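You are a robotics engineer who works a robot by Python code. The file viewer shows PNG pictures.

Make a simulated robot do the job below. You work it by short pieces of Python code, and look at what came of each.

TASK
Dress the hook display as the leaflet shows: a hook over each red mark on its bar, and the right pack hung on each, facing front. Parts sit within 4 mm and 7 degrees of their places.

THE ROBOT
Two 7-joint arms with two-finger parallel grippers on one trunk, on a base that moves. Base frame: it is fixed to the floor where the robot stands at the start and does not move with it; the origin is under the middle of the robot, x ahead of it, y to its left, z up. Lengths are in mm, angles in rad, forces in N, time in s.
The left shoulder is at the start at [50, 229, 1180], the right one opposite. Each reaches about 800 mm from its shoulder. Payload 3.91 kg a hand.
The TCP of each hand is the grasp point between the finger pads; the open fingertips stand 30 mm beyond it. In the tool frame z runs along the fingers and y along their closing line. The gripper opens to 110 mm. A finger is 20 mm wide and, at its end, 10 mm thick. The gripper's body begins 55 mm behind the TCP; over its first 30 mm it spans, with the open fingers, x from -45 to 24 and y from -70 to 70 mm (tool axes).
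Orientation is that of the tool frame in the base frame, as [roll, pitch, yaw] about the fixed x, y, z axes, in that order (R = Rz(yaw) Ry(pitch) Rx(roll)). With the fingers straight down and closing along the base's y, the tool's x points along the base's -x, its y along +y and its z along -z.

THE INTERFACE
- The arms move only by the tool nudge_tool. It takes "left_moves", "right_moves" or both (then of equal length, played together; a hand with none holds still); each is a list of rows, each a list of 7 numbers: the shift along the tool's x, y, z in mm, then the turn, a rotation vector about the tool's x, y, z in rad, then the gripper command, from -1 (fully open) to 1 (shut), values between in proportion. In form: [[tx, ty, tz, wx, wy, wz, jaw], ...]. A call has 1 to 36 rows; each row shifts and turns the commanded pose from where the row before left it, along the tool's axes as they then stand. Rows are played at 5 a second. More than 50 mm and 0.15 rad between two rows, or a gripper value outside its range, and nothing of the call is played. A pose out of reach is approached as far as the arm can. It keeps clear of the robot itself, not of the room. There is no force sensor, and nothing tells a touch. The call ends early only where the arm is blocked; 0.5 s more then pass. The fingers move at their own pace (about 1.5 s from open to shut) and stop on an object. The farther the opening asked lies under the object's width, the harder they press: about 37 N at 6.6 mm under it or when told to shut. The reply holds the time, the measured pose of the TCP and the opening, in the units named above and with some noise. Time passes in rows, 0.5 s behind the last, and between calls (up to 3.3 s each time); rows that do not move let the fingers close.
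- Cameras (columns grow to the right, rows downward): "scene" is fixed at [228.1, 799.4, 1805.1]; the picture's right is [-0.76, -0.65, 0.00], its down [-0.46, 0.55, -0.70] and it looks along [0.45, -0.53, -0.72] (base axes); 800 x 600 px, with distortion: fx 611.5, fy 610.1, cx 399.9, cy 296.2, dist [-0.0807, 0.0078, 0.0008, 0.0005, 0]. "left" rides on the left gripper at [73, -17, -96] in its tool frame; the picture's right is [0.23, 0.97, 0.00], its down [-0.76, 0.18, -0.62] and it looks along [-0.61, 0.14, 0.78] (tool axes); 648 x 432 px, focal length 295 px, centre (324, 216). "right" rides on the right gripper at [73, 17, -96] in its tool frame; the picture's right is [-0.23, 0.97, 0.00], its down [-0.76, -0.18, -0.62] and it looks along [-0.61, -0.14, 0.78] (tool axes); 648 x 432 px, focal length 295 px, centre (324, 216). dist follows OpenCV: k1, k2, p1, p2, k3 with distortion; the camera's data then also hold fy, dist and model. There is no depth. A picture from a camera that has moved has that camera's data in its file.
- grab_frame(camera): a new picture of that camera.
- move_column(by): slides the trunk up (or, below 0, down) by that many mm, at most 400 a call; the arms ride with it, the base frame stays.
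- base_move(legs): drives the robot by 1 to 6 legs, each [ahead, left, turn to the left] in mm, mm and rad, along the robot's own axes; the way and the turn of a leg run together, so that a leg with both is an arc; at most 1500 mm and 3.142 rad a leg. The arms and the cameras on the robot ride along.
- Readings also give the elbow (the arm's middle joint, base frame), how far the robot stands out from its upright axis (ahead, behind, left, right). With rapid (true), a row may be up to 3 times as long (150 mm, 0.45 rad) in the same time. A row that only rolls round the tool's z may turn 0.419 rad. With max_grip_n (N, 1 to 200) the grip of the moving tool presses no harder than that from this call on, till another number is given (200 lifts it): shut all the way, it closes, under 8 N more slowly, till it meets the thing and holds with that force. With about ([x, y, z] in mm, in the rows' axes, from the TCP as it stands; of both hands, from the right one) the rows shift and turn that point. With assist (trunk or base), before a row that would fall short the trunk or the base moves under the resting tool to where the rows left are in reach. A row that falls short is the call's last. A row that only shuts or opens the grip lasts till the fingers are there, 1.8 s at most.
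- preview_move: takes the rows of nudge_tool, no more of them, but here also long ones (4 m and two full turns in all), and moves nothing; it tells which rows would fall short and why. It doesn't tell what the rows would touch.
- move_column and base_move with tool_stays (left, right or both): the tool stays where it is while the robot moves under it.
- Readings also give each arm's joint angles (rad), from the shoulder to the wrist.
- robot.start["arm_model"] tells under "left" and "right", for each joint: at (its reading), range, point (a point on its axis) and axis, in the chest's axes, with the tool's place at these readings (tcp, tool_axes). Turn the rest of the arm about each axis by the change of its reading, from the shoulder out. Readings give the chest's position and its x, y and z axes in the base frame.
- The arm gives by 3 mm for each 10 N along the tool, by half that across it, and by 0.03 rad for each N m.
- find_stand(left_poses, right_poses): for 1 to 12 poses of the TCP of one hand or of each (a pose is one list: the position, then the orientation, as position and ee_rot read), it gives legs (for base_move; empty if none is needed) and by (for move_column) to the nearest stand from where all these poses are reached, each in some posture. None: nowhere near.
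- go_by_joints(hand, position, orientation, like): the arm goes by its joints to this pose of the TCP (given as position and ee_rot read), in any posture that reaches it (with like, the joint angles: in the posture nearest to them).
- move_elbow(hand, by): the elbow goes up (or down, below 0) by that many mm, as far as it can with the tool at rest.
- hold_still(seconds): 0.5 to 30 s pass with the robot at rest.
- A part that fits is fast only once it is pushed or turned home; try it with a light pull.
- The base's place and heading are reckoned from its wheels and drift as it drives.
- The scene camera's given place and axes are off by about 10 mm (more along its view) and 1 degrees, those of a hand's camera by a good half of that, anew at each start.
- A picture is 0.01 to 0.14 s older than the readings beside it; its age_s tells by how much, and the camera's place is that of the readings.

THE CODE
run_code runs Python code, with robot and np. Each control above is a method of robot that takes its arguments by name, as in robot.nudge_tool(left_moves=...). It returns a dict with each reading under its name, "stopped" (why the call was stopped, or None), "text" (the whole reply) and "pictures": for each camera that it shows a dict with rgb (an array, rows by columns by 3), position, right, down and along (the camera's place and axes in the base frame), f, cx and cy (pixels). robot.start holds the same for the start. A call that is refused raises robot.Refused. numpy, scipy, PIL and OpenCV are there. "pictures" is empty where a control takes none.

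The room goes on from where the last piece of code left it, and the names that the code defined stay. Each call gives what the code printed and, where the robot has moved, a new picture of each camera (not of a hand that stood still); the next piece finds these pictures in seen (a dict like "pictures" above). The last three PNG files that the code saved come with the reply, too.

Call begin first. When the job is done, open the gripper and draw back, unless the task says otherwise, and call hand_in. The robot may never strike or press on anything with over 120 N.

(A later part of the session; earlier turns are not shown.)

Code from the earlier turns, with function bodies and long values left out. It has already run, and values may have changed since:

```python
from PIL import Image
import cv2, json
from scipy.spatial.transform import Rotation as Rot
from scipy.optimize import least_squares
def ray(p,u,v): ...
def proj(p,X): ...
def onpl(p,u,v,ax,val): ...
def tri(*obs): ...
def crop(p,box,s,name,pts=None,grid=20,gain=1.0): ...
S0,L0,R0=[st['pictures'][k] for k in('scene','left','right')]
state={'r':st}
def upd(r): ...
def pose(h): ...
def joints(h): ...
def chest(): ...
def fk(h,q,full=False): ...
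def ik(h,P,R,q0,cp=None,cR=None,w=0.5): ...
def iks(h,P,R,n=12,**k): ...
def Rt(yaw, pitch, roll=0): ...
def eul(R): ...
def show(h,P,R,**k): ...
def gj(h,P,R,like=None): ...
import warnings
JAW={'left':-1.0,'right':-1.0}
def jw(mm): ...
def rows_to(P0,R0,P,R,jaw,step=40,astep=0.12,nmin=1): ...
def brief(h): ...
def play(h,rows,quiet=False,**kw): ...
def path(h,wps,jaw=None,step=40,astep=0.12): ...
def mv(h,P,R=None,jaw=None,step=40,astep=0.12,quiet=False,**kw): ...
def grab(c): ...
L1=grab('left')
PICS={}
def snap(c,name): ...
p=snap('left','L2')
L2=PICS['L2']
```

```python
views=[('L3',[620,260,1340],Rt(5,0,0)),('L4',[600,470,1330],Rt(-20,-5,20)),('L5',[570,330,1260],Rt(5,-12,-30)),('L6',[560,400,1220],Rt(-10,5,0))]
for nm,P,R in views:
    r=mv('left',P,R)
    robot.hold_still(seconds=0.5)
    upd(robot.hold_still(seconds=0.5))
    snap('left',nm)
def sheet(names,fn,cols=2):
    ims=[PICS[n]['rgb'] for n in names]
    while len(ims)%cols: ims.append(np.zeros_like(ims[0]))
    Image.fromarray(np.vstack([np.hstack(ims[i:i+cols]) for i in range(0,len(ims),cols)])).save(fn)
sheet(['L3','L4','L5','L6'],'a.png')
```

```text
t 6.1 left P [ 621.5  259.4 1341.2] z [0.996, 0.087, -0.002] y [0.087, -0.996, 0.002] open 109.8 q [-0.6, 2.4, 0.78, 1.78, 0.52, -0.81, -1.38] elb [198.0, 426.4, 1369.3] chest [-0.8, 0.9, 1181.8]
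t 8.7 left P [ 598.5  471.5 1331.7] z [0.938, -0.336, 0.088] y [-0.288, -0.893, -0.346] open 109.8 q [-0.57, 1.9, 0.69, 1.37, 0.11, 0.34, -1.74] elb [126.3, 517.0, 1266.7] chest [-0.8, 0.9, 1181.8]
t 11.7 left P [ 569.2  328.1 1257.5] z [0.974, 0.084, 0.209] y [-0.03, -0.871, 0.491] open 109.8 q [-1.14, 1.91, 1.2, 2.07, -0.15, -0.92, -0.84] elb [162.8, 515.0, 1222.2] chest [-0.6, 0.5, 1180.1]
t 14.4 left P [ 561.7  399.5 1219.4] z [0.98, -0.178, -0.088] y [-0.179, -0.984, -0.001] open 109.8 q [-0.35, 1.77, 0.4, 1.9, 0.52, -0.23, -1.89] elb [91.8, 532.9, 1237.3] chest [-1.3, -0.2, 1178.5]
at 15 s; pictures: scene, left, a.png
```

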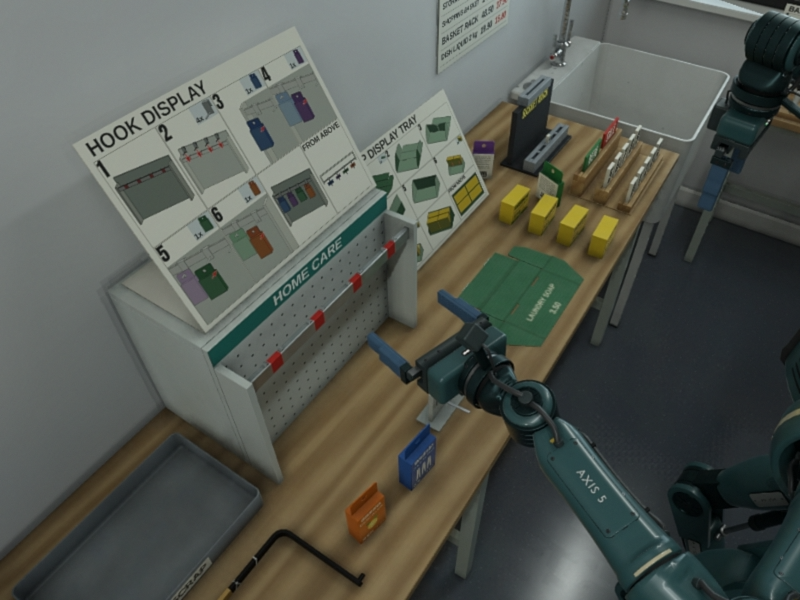

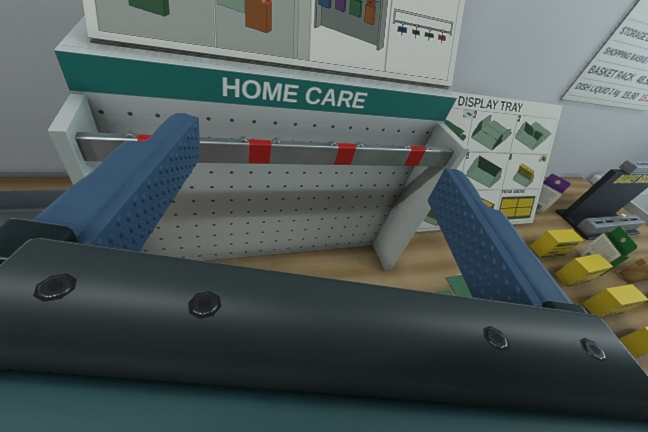

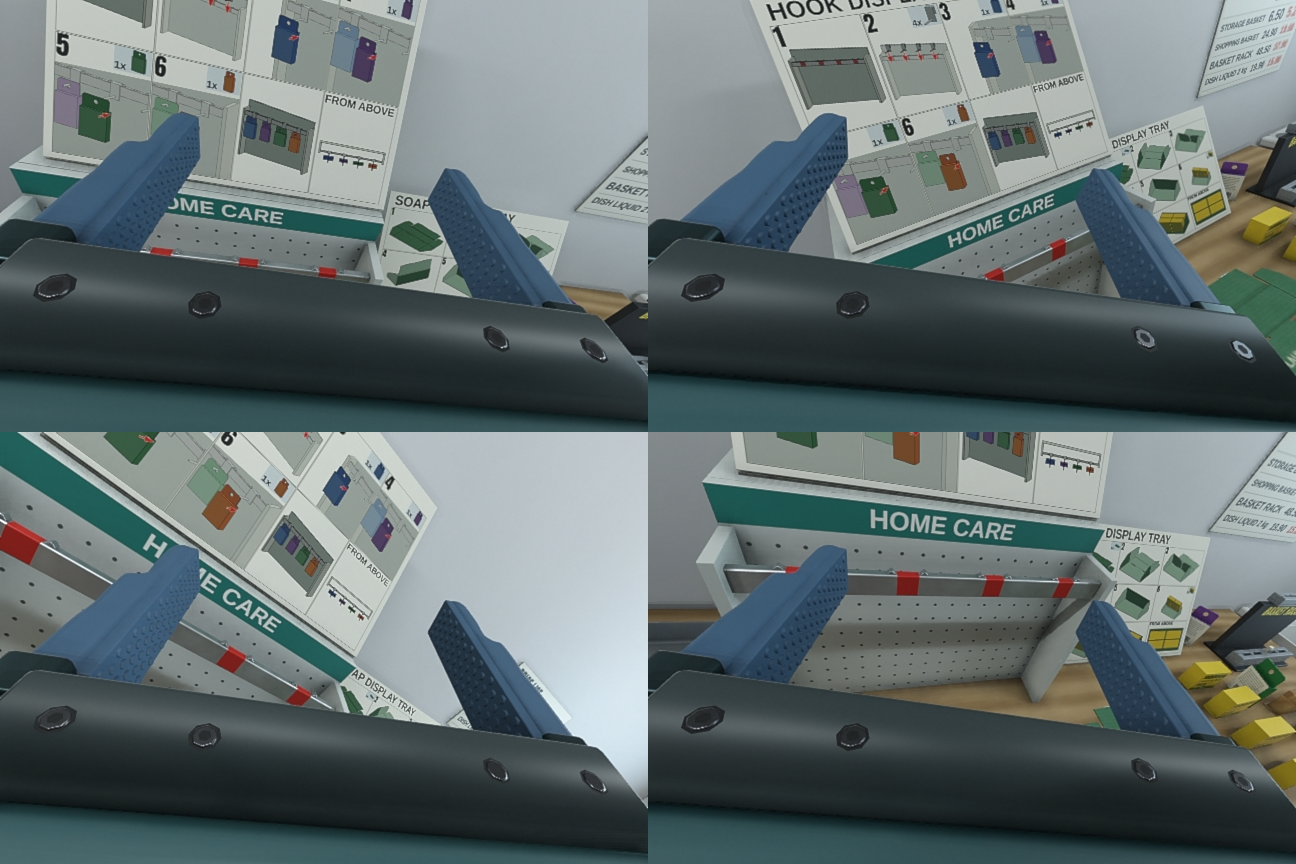

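```python
def gmask(hand):
    m=np.full((432,648),255,np.uint8)
    poly=np.array([(0,214),(35,214),(120,137),(150,135),(178,108),(205,112),(205,165),(150,243),(465,288),(423,200),(440,164),(465,166),(510,212),(565,297),(648,312),(648,432),(0,432)],np.int32)
    if hand=='right': poly=np.array([(647-x,y) for x,y in poly],np.int32)
    cv2.fillPoly(m,[poly],0); return cv2.erode(m,np.ones((7,7),np.uint8))
sift=cv2.SIFT_create(contrastThreshold=0.02)
def feats(p):
    if 'kp' not in p:
        g=cv2.cvtColor(p['rgb'],cv2.COLOR_RGB2GRAY); g=cv2.resize(g,None,fx=2,fy=2,interpolation=cv2.INTER_CUBIC)
        m=cv2.resize(gmask(p['hand']),None,fx=2,fy=2,interpolation=cv2.INTER_NEAREST) if p['hand']!='scene' else None
        k,d=sift.detectAndCompute(g,m)
        p['kp']=(np.array([x.pt for x in k])-0.25+0.5)/2-0.5; p['de']=d
    return p['kp'],p['de']
def camR(p):
    M=np.array([p['right'],p['down'],p['along']]).T; U,_,V=np.linalg.svd(M); return U@V
def dirs(p,uv,R=None):
    d=np.c_[(uv[:,0]-p['cx'])/p['f'],(uv[:,1]-p['cy'])/p['f'],np.ones(len(uv))]
    d=d@(camR(p) if R is None else R).T; return d/np.linalg.norm(d,axis=1)[:,None]
def epi(o1,d1,o2,d2):
    b=o2-o1; b=b/np.linalg.norm(b)
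    n1=np.cross(b,d1);n2=np.cross(b,d2)
    return np.einsum('ij,ij->i',n1,d2)/np.sqrt((n1**2).sum(1)+(n2**2).sum(1))*295
def match(a,b,th=6):
    k1,d1=feats(a);k2,d2=feats(b)
    ms=cv2.BFMatcher().knnMatch(d1,d2,k=2)
    g=np.array([(m.queryIdx,m.trainIdx) for m,n in ms if m.distance<0.72*n.distance])
    if len(g)<5: return np.zeros((0,2),int)
    e=epi(a['position'],dirs(a,k1[g[:,0]]),b['position'],dirs(b,k2[g[:,1]]))
    return g[np.abs(e)<th]
def tracks(names):
    par={}
    def fd(x):
        while par.setdefault(x,x)!=x: x=par[x]
        return x
    for i,a in enumerate(names):
        for b in names[i+1:]:
            g=match(PICS[a],PICS[b]); 
            for x,y in g: par[fd((a,x))]=fd((b,y))
    T={}
    for x in list(par): T.setdefault(fd(x),[]).append(x)
    return [t for t in T.values() if len({n for n,_ in t})==len(t) and len(t)>=3]
def calib(names,T,sp=0.4,sr=0.0015,free_c=False):
    idx={n:i for i,n in enumerate(names)}
    ob=np.array([(ti,idx[n],*PICS[n]['kp'][k]) for ti,t in enumerate(T) for n,k in t])
    R0s=[camR(PICS[n]) for n in names];O0=[np.array(PICS[n]['position']) for n in names];f=PICS[names[0]]['f']
    def res(x,ob,ret=False):
        ti=ob[:,0].astype(int);ci=ob[:,1].astype(int)
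        Rs=np.array([R0s[i]@Rot.from_rotvec(x[3:6]+x[11+6*i:14+6*i]).as_matrix() for i in range(len(names))])
        Os=np.array([O0[i]+R0s[i]@(x[:3]+x[8+6*i:11+6*i]) for i in range(len(names))])
        dc=np.c_[(ob[:,2]-323.5)/f,(ob[:,3]-215.5)/f,np.ones(len(ob))]
        d=np.einsum('nij,nj->ni',Rs[ci],dc);d/=np.linalg.norm(d,axis=1)[:,None]
        M=np.eye(3)-d[:,:,None]*d[:,None,:]
        A=np.zeros((len(T),3,3))+1e-9*np.eye(3);b=np.zeros((len(T),3))
        np.add.at(A,ti,M);np.add.at(b,ti,np.einsum('nij,nj->ni',M,Os[ci]))
        X=np.linalg.solve(A,b[:,:,None])[:,:,0]
        Y=np.einsum('nji,nj->ni',Rs[ci],X[ti]-Os[ci])
        e=(Y[:,:2]/Y[:,2:]-dc[:,:2])*f
        if ret: return e,X
        pv=x[8:].reshape(-1,6)
        return np.r_[e.ravel()/0.4,x[:3]/6,x[3:6]/0.01,x[6:8],(pv[:,:3]/sp).ravel(),(pv[:,3:]/sr).ravel()]
    x=np.zeros(8+6*len(names));sc=np.r_[[1,1,1,.003,.003,.003,1,1],[1,1,1,.003,.003,.003]*len(names)]
    for th in (8,3,1.2):
        e,X=res(x,ob,True);bad=set(ob[np.linalg.norm(e,axis=1)>th,0])
        o2=ob[[t not in bad for t in ob[:,0]]]
        s=least_squares(res,x,args=(o2,),x_scale=sc,loss='soft_l1',f_scale=2,max_nfev=25);x=s.x
        e,X=res(x,o2,True);print('tracks',len(set(o2[:,0])),'rms',np.sqrt((e**2).mean()))
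    cov=np.linalg.inv(s.jac.T@s.jac)
    print('dt',np.round(x[:3],2).tolist(),'dr',np.round(x[3:6],4).tolist(),'sd',np.round(np.sqrt(np.diag(cov))[:6],4).tolist())
    print(np.round(x[8:].reshape(-1,6)*[1,1,1,1000,1000,1000],1))
    return x,X[sorted(set(o2[:,0].astype(int)))]
names=['L1','L2','L3','L4','L5','L6']
T=tracks(names);print(len(T))
xL,XL=calib(names,T)
```

```text
444
tracks 410 rms 0.5575511797171089
tracks 401 rms 0.24967035244176444
tracks 388 rms 0.18811154993881138
dt [-0.46, 1.1, 9.14] dr [-0.0178, -0.0004, 0.0096] sd [0.9178, 0.8884, 1.7549, 0.002, 0.002, 0.0024]
[[ 0.1  0.2  0.1 -1.1  0.4 -0. ]
 [-0.4 -0.  -0.8  1.7 -0.7  0.6]
 [ 0.1 -0.1  0.3 -1.2  0.3  1. ]
 [ 0.2 -0.1  0.2 -0.1  1.5 -1.2]
 [ 0.3  0.1 -0.2  0.4  0.4 -1. ]
 [-0.3 -0.   0.1  0.1 -2.2  0.8]]
at 15 s; pictures: none, as the robot has not moved
```

```python
CAL={'left':xL[:6].copy(),'right':np.zeros(6)}
def fix(p,x=None):
    if isinstance(p,str): p=PICS[p]
    if p.get('hand','scene')=='scene': return p
    x=CAL[p['hand']] if x is None else x
    R=camR(p);q=dict(p);R2=R@Rot.from_rotvec(x[3:6]).as_matrix()
    q.update(position=p['position']+R@x[:3],right=R2[:,0],down=R2[:,1],along=R2[:,2],cx=323.5,cy=215.5);return q
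def t2w(p,X): return np.atleast_2d(X)@p['R'].T+p['tcp']
p=PICS['L6']
tips=np.array([[x,y,z] for x in(-10,10) for y in(-55,55) for z in (30,)])
print(proj(p,t2w(p,tips)));print(proj(fix(p),t2w(p,tips)))
a=crop(p,(130,90,250,210),6,'a.png',pts=proj(fix(p),t2w(p,tips)),grid=10)
b=crop(p,(400,140,520,260),6,'b.png',pts=proj(fix(p),t2w(p,tips)),grid=10)
Image.fromarray(np.hstack([np.array(a),np.array(b)])).save('a.png')
crop(p,(40,90,480,200),3.5,'b.png')
print(np.round(p['R'].T@(p['position']-p['tcp']),2),np.round(p['R'].T@camR(p),4).tolist())
```

```text
[[208.7 167.7]
 [417.8 208.7]
 [208.3 129.2]
 [434.7 177.7]]
[[200.6 157.2]
 [424.  199.4]
 [198.8 114.9]
 [442.5 165.8]]
[ 72.1 -16.5 -97.2] [[0.2285, -0.7615, -0.6066], [0.9735, 0.1787, 0.1424], [-0.0, -0.6231, 0.7822]]
at 15 s; pictures: a.png, b.png
```

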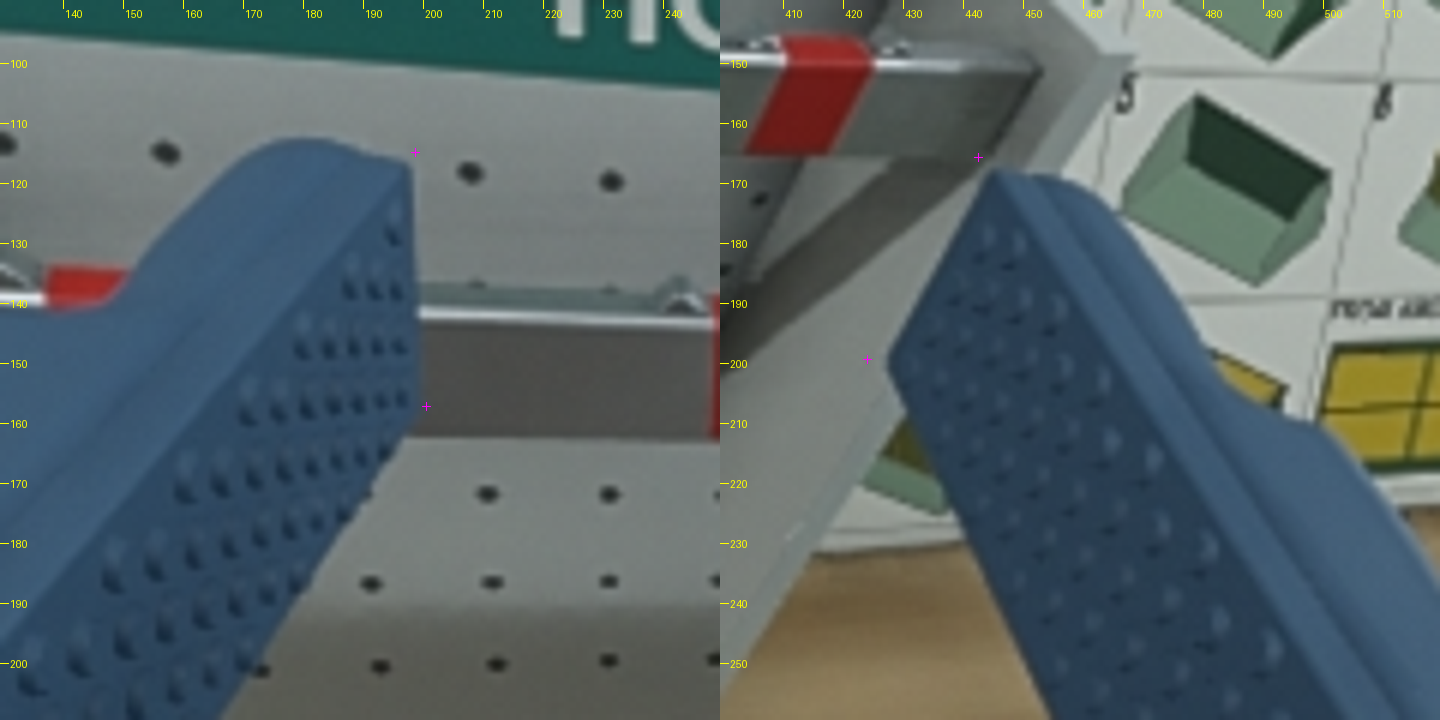

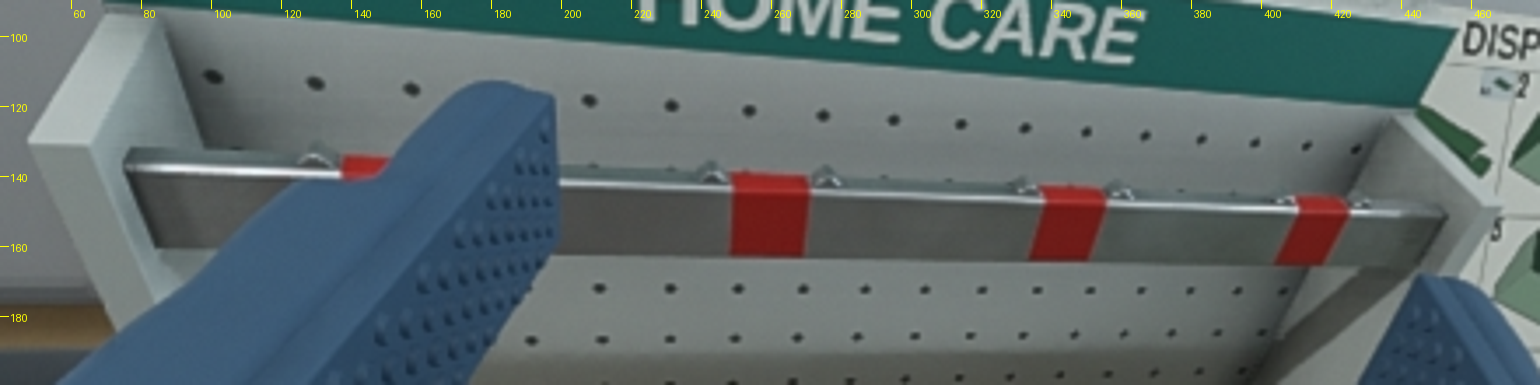

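```python
def T3(*obs): return tri(*[(fix(n),u,v) for n,u,v in obs])
print('above',T3(('L1',365,175),('L2',395,213),('L3',352,158),('L4',425,128),('L5',346,178),('L6',423,28)))
def redblobs(p):
    rgb=p['rgb'].astype(float);m=((rgb[...,0]>1.9*rgb[...,1])&(rgb[...,0]>1.9*rgb[...,2])&(rgb[...,0]>80)).astype(np.uint8)
    n,l,s,c=cv2.connectedComponentsWithStats(m)
    return [(np.round(c[i],1).tolist(),int(s[i,4])) for i in range(1,n) if s[i,4]>50]
for n in names: print(n,redblobs(PICS[n]))
# plane of the leaflet
X=XL[(XL[:,2]>1220)&(XL[:,1]>150)&(XL[:,1]<600)&(XL[:,0]<1000)]
c=X.mean(0);U,S_,V=np.linalg.svd(X-c);print(c,np.round(V[2],3).tolist(),S_/np.sqrt(len(X)))
LEAF=(c,V[2])
```

```text
above (array([ 893.9,  213.2, 1222.7]), array([3.1, 0.6, 2.8, 2. , 8.1, 5.3]))
L1 [([166.7, 250.7], 128), ([234.8, 257.0], 182), ([296.4, 260.3], 160), ([352.5, 263.5], 140)]
L2 []
L3 [([161.2, 251.1], 120), ([247.8, 262.2], 143), ([327.0, 272.2], 154)]
L4 [([410.3, 248.5], 222), ([347.3, 274.7], 161)]
L5 [([19.3, 109.7], 1137), ([231.5, 227.6], 419), ([299.1, 264.6], 262)]
L6 [([142.9, 137.1], 56), ([259.3, 150.9], 491), ([344.9, 153.3], 347), ([415.0, 155.4], 261)]
[ 913.1  343.3 1298.4] [-0.858, -0.105, 0.502] [108.7  64.4   0.8]
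at 15 s; pictures: none, as the robot has not moved
```

```python
print('m2',T3(('L1',234.8,257),('L6',259.3,150.9)))
print('m3',T3(('L1',296.4,260.3),('L5',231.5,227.6),('L6',344.9,153.3)))
print('m4',T3(('L1',352.5,263.5),('L4',410.3,248.5),('L5',299.1,264.6),('L6',415,155.4)))
print('m1',T3(('L1',166.7,250.7),('L5',19.3,109.7)))
print('header TL',T3(('L3',10,168),('L6',55,51)))
print('header TR',T3(('L3',383,224),('L6',455,97),('L1',388,222)))
print('cheek R top front',T3(('L3',380,272),('L6',466,149),('L1',393,263)))
print(onpl(fix('L6'),387,269,2,870))
```

```text
m2 (array([ 756.5,  414.7, 1109.4]), array([1., 1.]))
m3 (array([ 767.9,  315.3, 1109.3]), array([1.1, 1.1, 1.3]))
m4 (array([ 786.9,  234.2, 1099.1]), array([20.9, 65. , 21. , 23.7]))
m1 (array([ 758. ,  522. , 1100.1]), array([0.7, 0.7]))
header TL (array([ 787. ,  587.6, 1168.4]), array([0.2, 0.2]))
header TR (array([ 838.4,  158. , 1169.5]), array([2.3, 0.5, 2.8]))
cheek R top front (array([ 781. ,  148.2, 1129.4]), array([6.1, 3.1, 3. ]))
[764.6 162.5 870. ]
at 15 s; pictures: none, as the robot has not moved
```

```python
def settle(t=0.5): return upd(robot.hold_still(seconds=t))
play('left',path('left',[([620,300,1290],Rt(7,0)),([760,210,1290],Rt(7,5)),([815,205,1262],Rt(7,8))]))
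settle()
p=snap('left','L7')
crop(p,(200,40,460,260),5,'a.png',grid=0)
```

```text
t 17.4 left P [ 730.   230.6 1289.7] z [0.99, 0.126, -0.069] y [0.126, -0.992, 0.002] open 109.8 q [-1.15, 2.56, 1.28, 1.32, 0.48, -0.83, -1.68] elb [299.6, 384.2, 1284.2] chest [-0.6, 0.9, 1182.0]
at 18 s; pictures: scene, left, a.png
```

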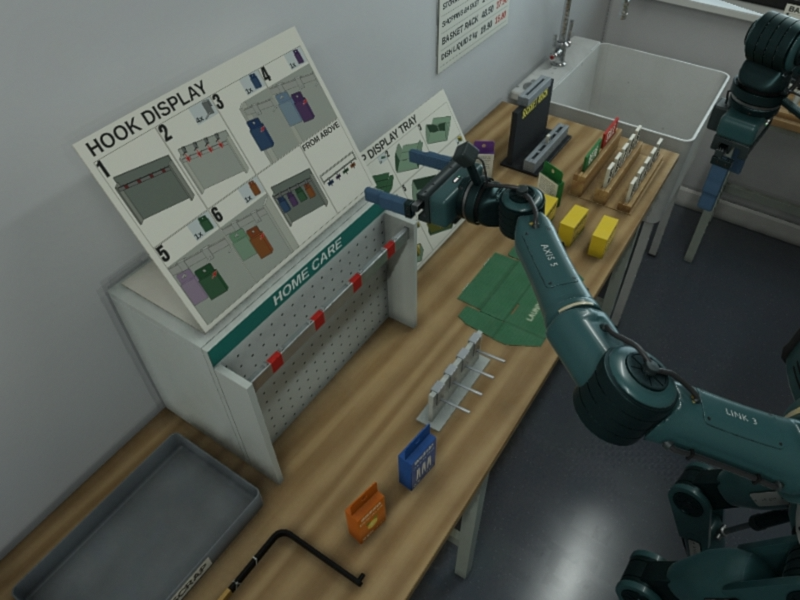

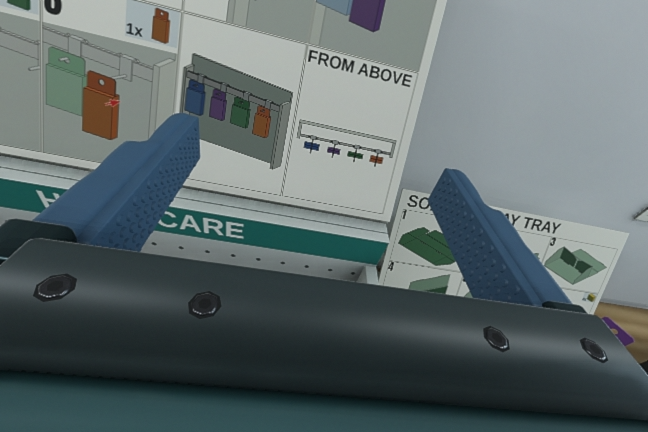

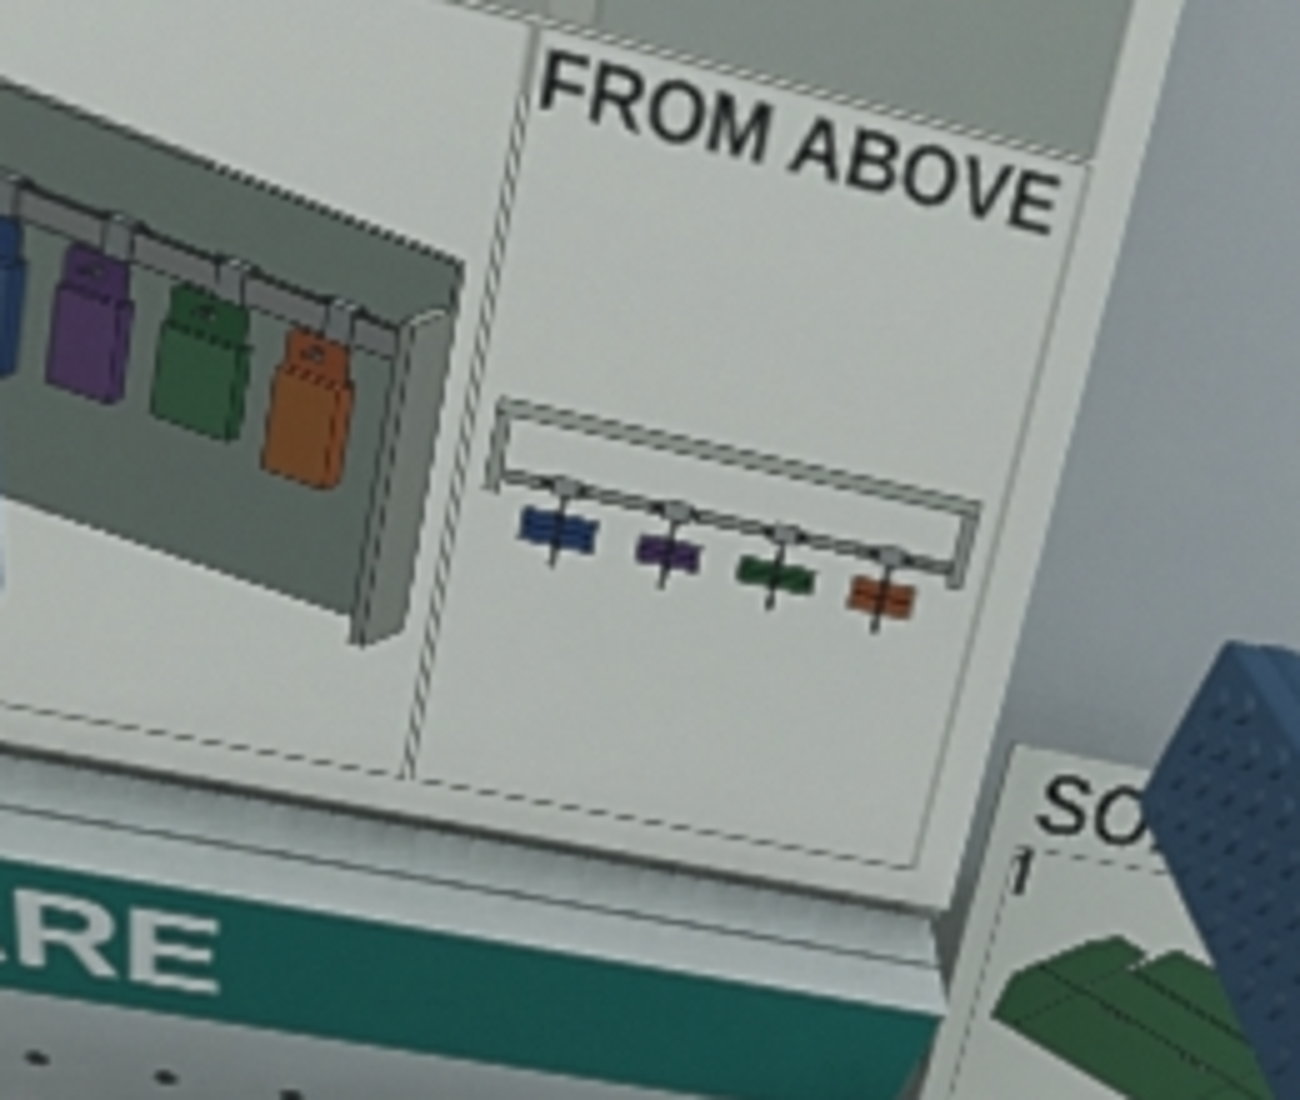

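```python
def play(h,rows,quiet=False,**kw):
    r=None
    for i in range(0,len(rows),36):
        r=upd(robot.nudge_tool(**{h+'_moves':rows[i:i+36]},**kw))
        extra=[l for l in r['text'].split('\n') if not l.startswith(('time_s','left_','right_','trunk travel','robot x','stands out','chest '))]
        if extra: print('NOTE:',extra)
        if r['stopped']: break
    JAW[h]=rows[-1][6]
    if not quiet: brief(h)
    return r
def gj(h,P,R,like=None):
    kw=dict(hand=h,position=[float(x) for x in P],orientation=eul(R))
    if like is not None: kw['like']=[float(x) for x in like]
    r=upd(robot.go_by_joints(**kw)); brief(h); return r
mv('left',[560,330,1330],Rt(7,10))
show('left',[560,330,1330],Rt(7,10))
show('left',[815,205,1262],Rt(7,8))
```

```text
NOTE: ["left joints allow a turn about the tool's z of: [1.745, -5.061]"]
t 19.6 left P [ 559.4  329.4 1332.4] z [0.977, 0.117, -0.179] y [0.119, -0.993, 0.0] open 109.8 q [-0.65, 2.04, 1.09, 1.92, 0.86, -0.96, -1.96] elb [151.0, 500.7, 1296.8] chest [1.2, 0.7, 1178.1]
left [1.81, 1.13, -1.22, 1.93, 0.76, -1.18, -2.18] marg 0.58 elbow [ 195.3  501.7 1219.5] wrist [ 374.3  307.2 1363. ]
left [-0.38, 2.14, 0.72, 1.93, 0.87, -0.83, -1.79] marg 0.42 elbow [ 131.4  482.9 1339.2] wrist [ 374.3  307.2 1363. ]
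left [1.54, 1.06, -0.89, 1.93, -2.44, 1.28, 0.84] marg 0.42 elbow [ 216.8  492.4 1186. ] wrist [ 374.3  307.2 1363. ]
left [1.21, 0.79, -0.38, 1.93, 0.52, -1.48, -2.59] marg 0.42 elbow [ 267.9  443.7 1117. ] wrist [ 374.3  307.2 1363. ]
left [1.21, -0.15, 0.38, 1.93, -0.19, -1.66, 2.74] marg 0.25 elbow [ 345.6  189.5 1087.7] wrist [ 374.3  307.2 1362.9]
left [1.27, -0.28, 0.49, 1.93, 2.85, 1.62, -0.54] marg 0.01 elbow [ 343.6  153.2 1106.6] wrist [ 374.3  307.2 1363. ]
left [2.84, -0.39, 2.53, 1.93, -0.84, -0.62, 1.2] marg 0.01 elbow [ 154.2  122.  1450.6] wrist [ 374.3  307.2 1363. ]
left [1.72, 0.25, -1.45, 0.67, 0.51, -0.65, -2.13] marg 0.63 elbow [ 352.9  285.8 1226.4] wrist [ 628.2  182.1 1288.4]
left [1.85, 0.24, -1.84, 0.67, -2.42, 0.58, 1.19] marg 0.45 elbow [ 347.   283.4 1256.2] wrist [ 628.3  182.  1288.4]
left [1.47, -0.24, 0.47, 0.67, 2.54, 0.62, 0.04] marg 0.16 elbow [ 354.8  165.6 1164.4] wrist [ 628.3  182.  1288.5]
left [1.61, -0.38, 1.1, 0.67, -0.95, -0.48, 2.9] marg 0.02 elbow [ 345.3  132.1 1199.7] wrist [ 628.2  182.1 1288.4]
left [1.87, -0.39, 1.92, 0.67, -1.42, -0.25, 2.63] marg 0.01 elbow [ 333.8  128.8 1258.2] wrist [ 628.2  182.1 1288.4]
at 20 s; pictures: scene, left
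```

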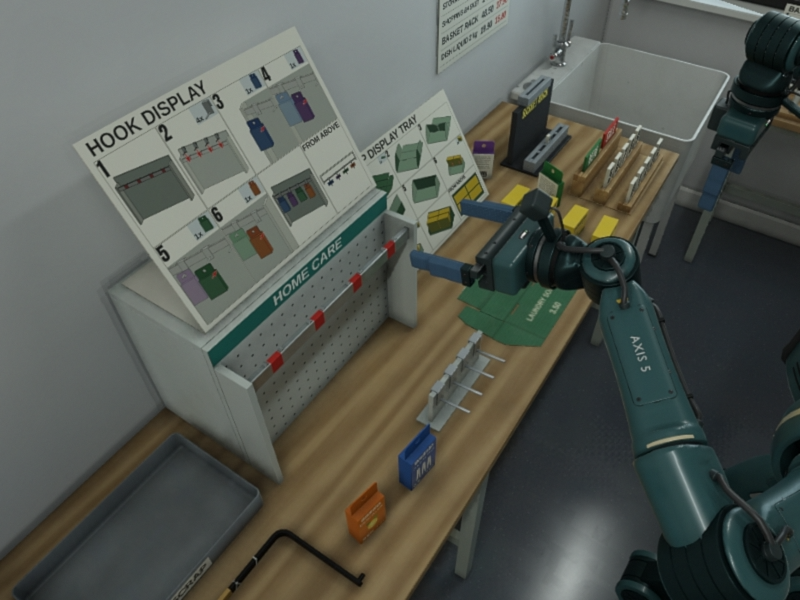

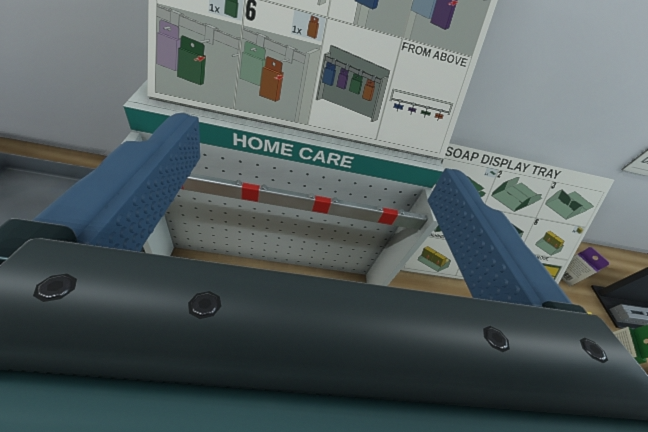

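```python
settle(); snap('left','L8')
gj('left',[560,330,1330],Rt(7,10),[1.54,1.06,-0.89,1.93,0.68,-1.28,-2.3])
```

```text
Traceback (most recent call last):
  File "code15", line 3, in <module>
    gj('left',[560,330,1330],Rt(7,10),[1.54,1.06,-0.89,1.93,0.68,-1.28,-2.3])
    ~~^^^^^^^^^^^^^^^^^^^^^^^^^^^^^^^^^^^^^^^^^^^^^^^^^^^^^^^^^^^^^^^^^^^^^^^
  File "code14", line 15, in gj
    r=upd(robot.go_by_joints(**kw)); brief(h); return r
          ~~~~~~~~~~~~~~~~~~^^^^^^
Refused: it found no way there; nothing moved
at 20 s; pictures: scene
```

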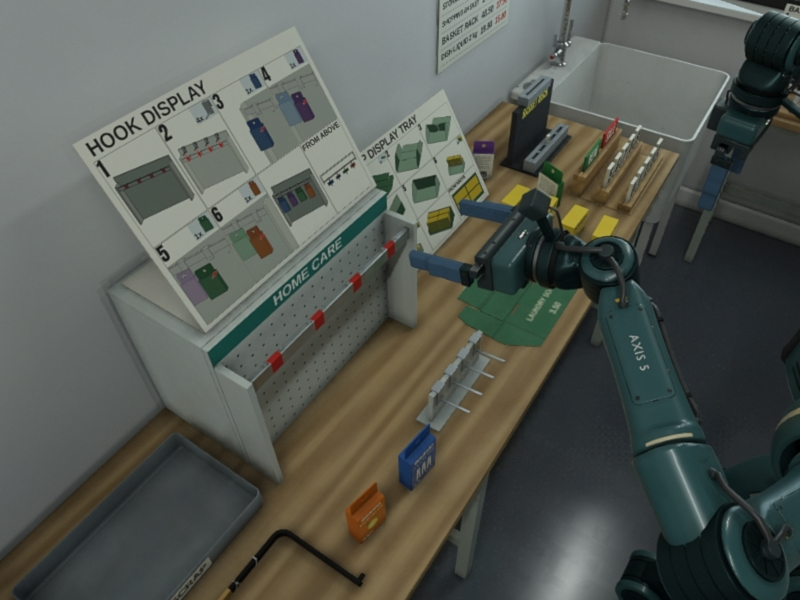

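```python
mv('left',[530,420,1230],Rt(7,20))
q=joints('left')
for P in ([530,420,1200],[540,380,1170]):
    for like in ([0.3,1.45,-0.3,1.9,0.6,-0.7,-2.0],[0.8,1.25,-0.7,1.9,0.6,-0.8,-2.0]):
        qq,e,m,pts=ik('left',P,Rt(7,20),np.array(like),w=0.01);print(P,np.round(qq,2).tolist(),round(e,2),pts[3])
```

```text
NOTE: ["left joints allow a turn about the tool's z of: [0.698, -5.236]"]
t 21.3 left P [ 528.7  420.7 1230.9] z [0.934, 0.112, -0.339] y [0.119, -0.993, -0.0] open 109.8 q [-0.66, 1.7, 0.98, 1.99, 0.95, -0.88, -2.26] elb [95.3, 532.6, 1216.7] chest [0.4, -1.0, 1178.6]
[530, 420, 1200] [0.71, 1.33, -0.29, 2.02, 0.82, -1.06, -2.42] 0.0 [ 117.4  527.3 1129.4]
[530, 420, 1200] [0.94, 1.42, -0.59, 2.02, 0.84, -0.98, -2.34] 0.0 [ 105.9  532.9 1158.5]
[540, 380, 1170] [0.8, 1.26, -0.49, 2.08, 0.66, -1.09, -2.28] 0.0 [ 137.3  520.3 1119.4]
[540, 380, 1170] [0.94, 1.32, -0.66, 2.08, 0.67, -1.05, -2.22] 0.0 [ 132.   525.  1138.3]
at 21 s; pictures: scene, left
```

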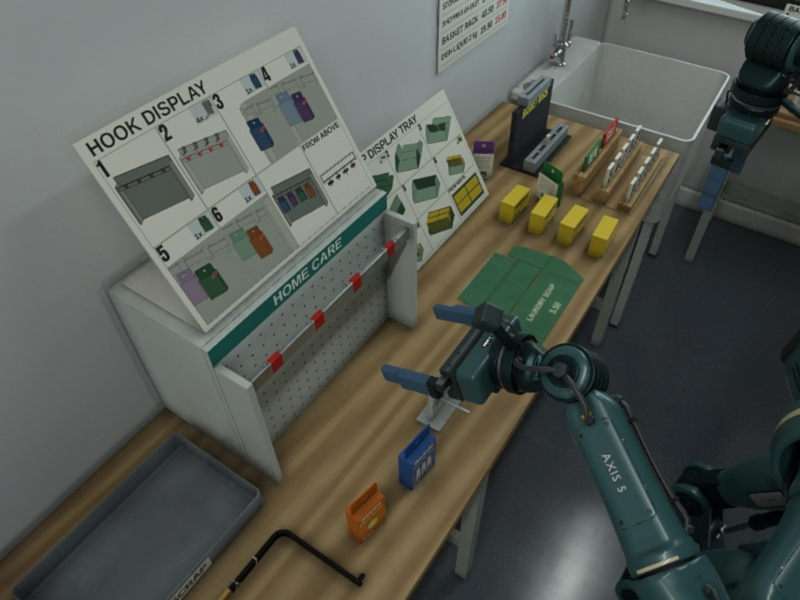

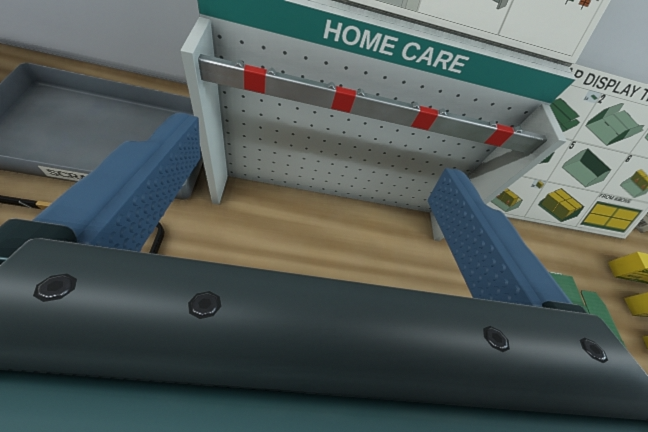

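```python
settle(); snap('left','L9')
gj('left',[530,420,1200],Rt(7,20),[0.71, 1.33, -0.29, 2.02, 0.82, -1.06, -2.42])
```

```text
t 25.0 left P [ 529.1  420.2 1199.7] z [0.933, 0.111, -0.343] y [0.12, -0.993, 0.003] open 109.8 q [0.69, 1.33, -0.29, 2.03, 0.81, -1.05, -2.41] elb [117.0, 528.0, 1132.1] chest [-0.0, 0.1, 1183.1]
at 25 s; pictures: scene, left
```

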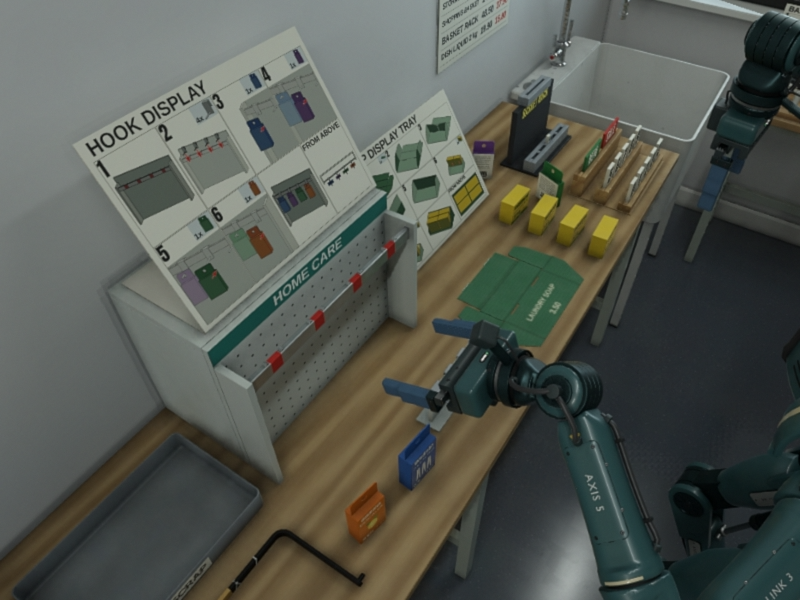

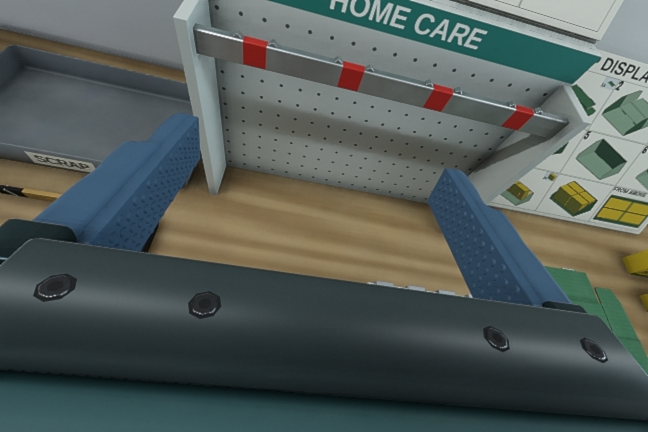

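```python
settle(); snap('left','L10')
play('left',path('left',[([620,300,1280],Rt(7,10)),([760,220,1280],Rt(7,8))]))
mv('left',[818,205,1258],Rt(7,8),step=20)
settle(); p=snap('left','L11')
def rect(p,c,ex,ey,W,H,s):
    gx,gy=np.meshgrid((np.arange(int(W*s))/s-W/2),(np.arange(int(H*s))/s-H/2))
    X=c+gx.reshape(-1,1)*ex+gy.reshape(-1,1)*ey
    uv=proj(p,X).astype(np.float32)
    return cv2.remap(p['rgb'],uv[:,0].reshape(gx.shape),uv[:,1].reshape(gx.shape),cv2.INTER_CUBIC)
c,n=LEAF; ex=np.cross([0,0,1],n);ex/=np.linalg.norm(ex);ey=np.cross(ex,n)
if ex[1]>0: ex=-ex
if ey[2]>0: ey=-ey
c0=np.array([893.9,213.2,1222.7]);c0=c0-n*((c0-c)@n)
Image.fromarray(rect(fix('L11'),c0,ex,ey,110,50,14)).save('a.png')
Image.fromarray(rect(fix('L11'),c0-95*ex-10*ey,ex,ey,110,100,11)).save('b.png')
```

```text
NOTE: ["left joints allow a turn about the tool's z of: [1.571, -6.283]"]
t 28.1 left P [ 759.6  221.4 1278.8] z [0.982, 0.125, -0.138] y [0.126, -0.992, -0.003] open 109.8 q [1.42, 0.34, -0.77, 1.11, 0.17, -0.97, -2.44] elb [345.2, 319.3, 1152.7] chest [-0.0, 0.2, 1183.1]
NOTE: ["left joints allow a turn about the tool's z of: [1.047, -6.283]"]
t 29.4 left P [ 818.8  204.4 1259.4] z [0.983, 0.12, -0.139] y [0.121, -0.993, -0.003] open 109.8 q [1.54, 0.14, -0.8, 0.61, 0.14, -0.68, -2.46] elb [359.9, 257.7, 1185.1] chest [-0.0, 0.2, 1183.1]
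at 30 s; pictures: scene, left, a.png, b.png
```

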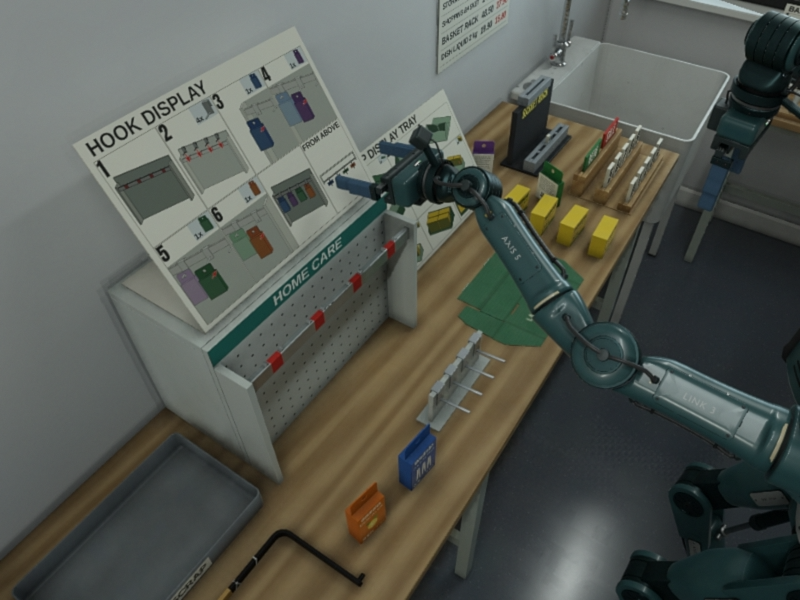

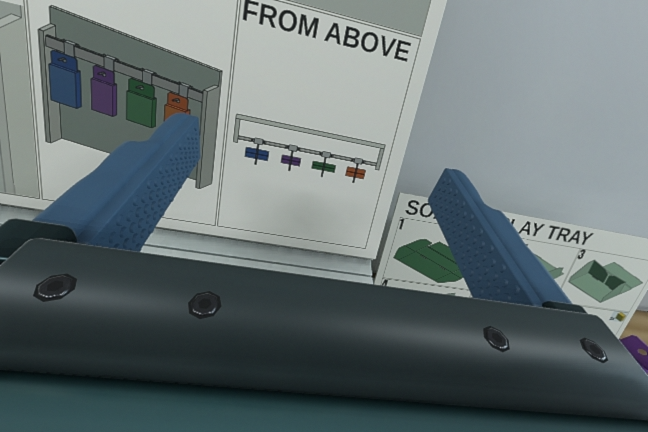

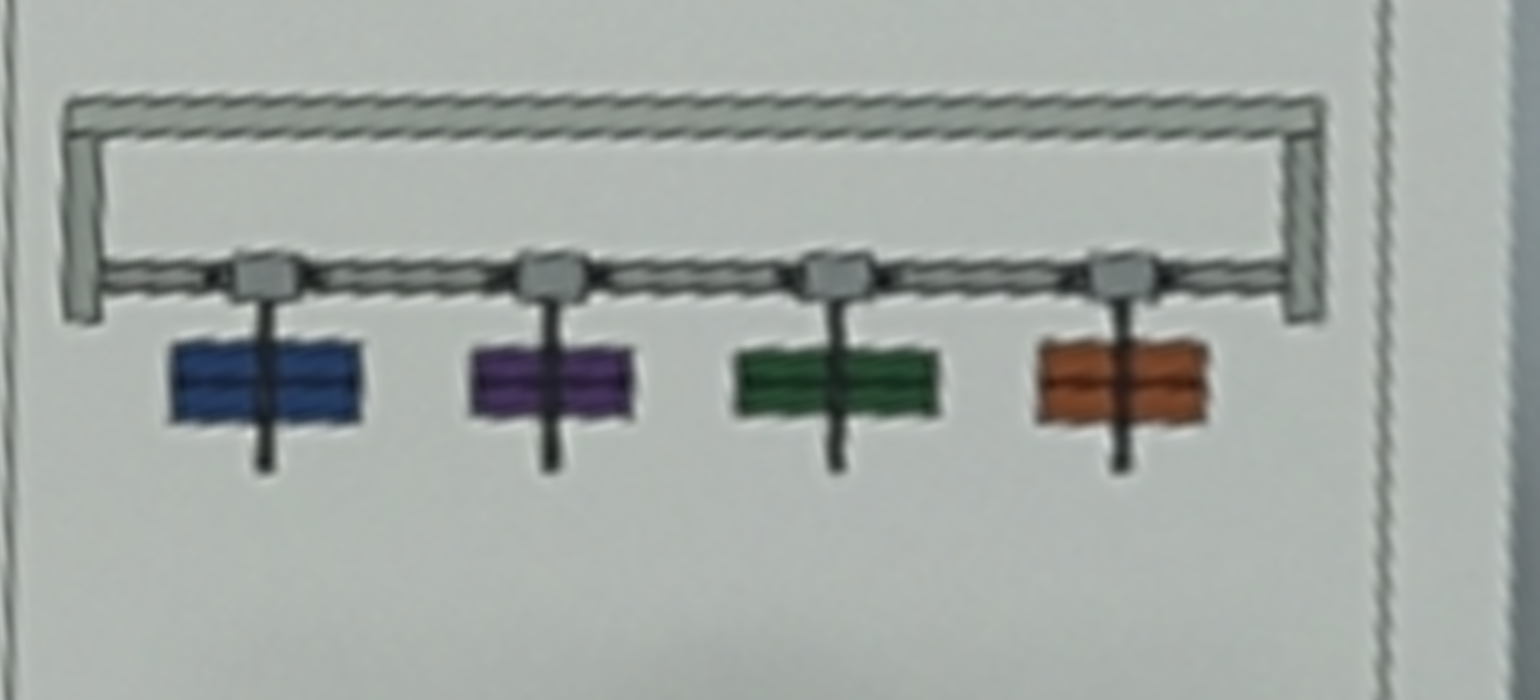

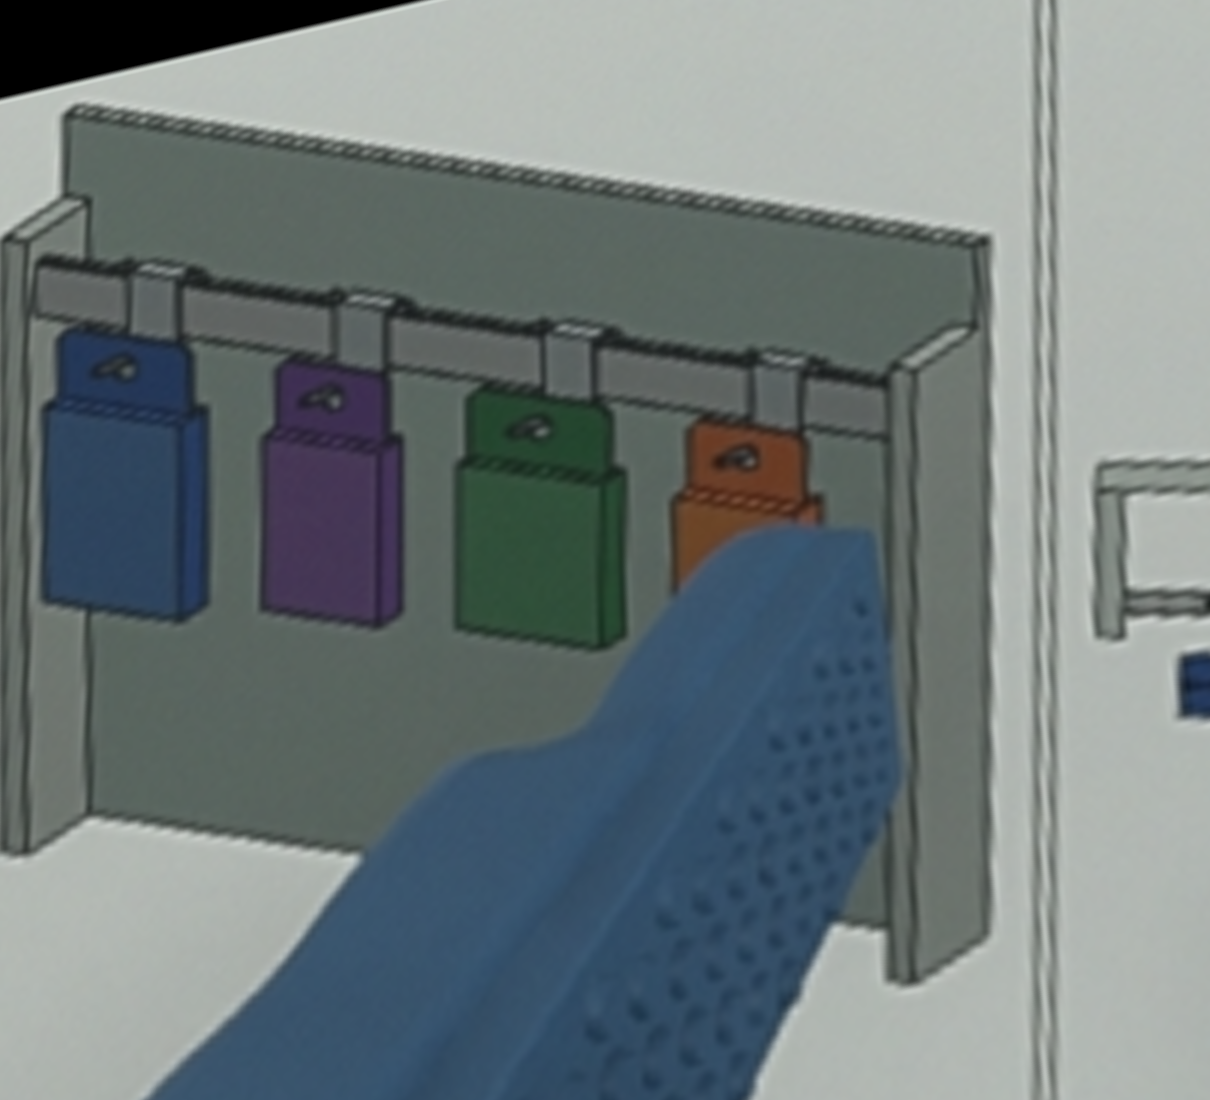

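```python
play('left',path('left',[([740,220,1280],Rt(7,8)),([620,250,1220],Rt(7,10))]))
settle(); snap('left','L12')
mv('left',[500,220,1060],Rt(7,30))
settle(); p=snap('left','H1')
crop(p,(150,60,490,280),4,'a.png')
```

```text
NOTE: ["left joints allow a turn about the tool's z of: [1.745, -3.142]"]
t 31.8 left P [ 619.6  249.7 1220. ] z [0.979, 0.112, -0.173] y [0.113, -0.994, -0.001] open 109.8 q [1.08, 0.68, -0.67, 1.88, 0.22, -1.29, -2.32] elb [276.6, 415.9, 1079.3] chest [0.1, 0.0, 1183.1]
NOTE: ["left joints allow a turn about the tool's z of: [1.92, -2.793]"]
t 33.9 left P [ 501.1  218.9 1059.5] z [0.86, 0.104, -0.5] y [0.122, -0.992, 0.004] open 109.8 q [0.74, 0.78, -0.71, 2.28, 0.25, -1.59, -2.12] elb [213.7, 435.2, 1022.1] chest [-0.2, -0.4, 1180.3]
at 34 s; pictures: scene, left, a.png
```

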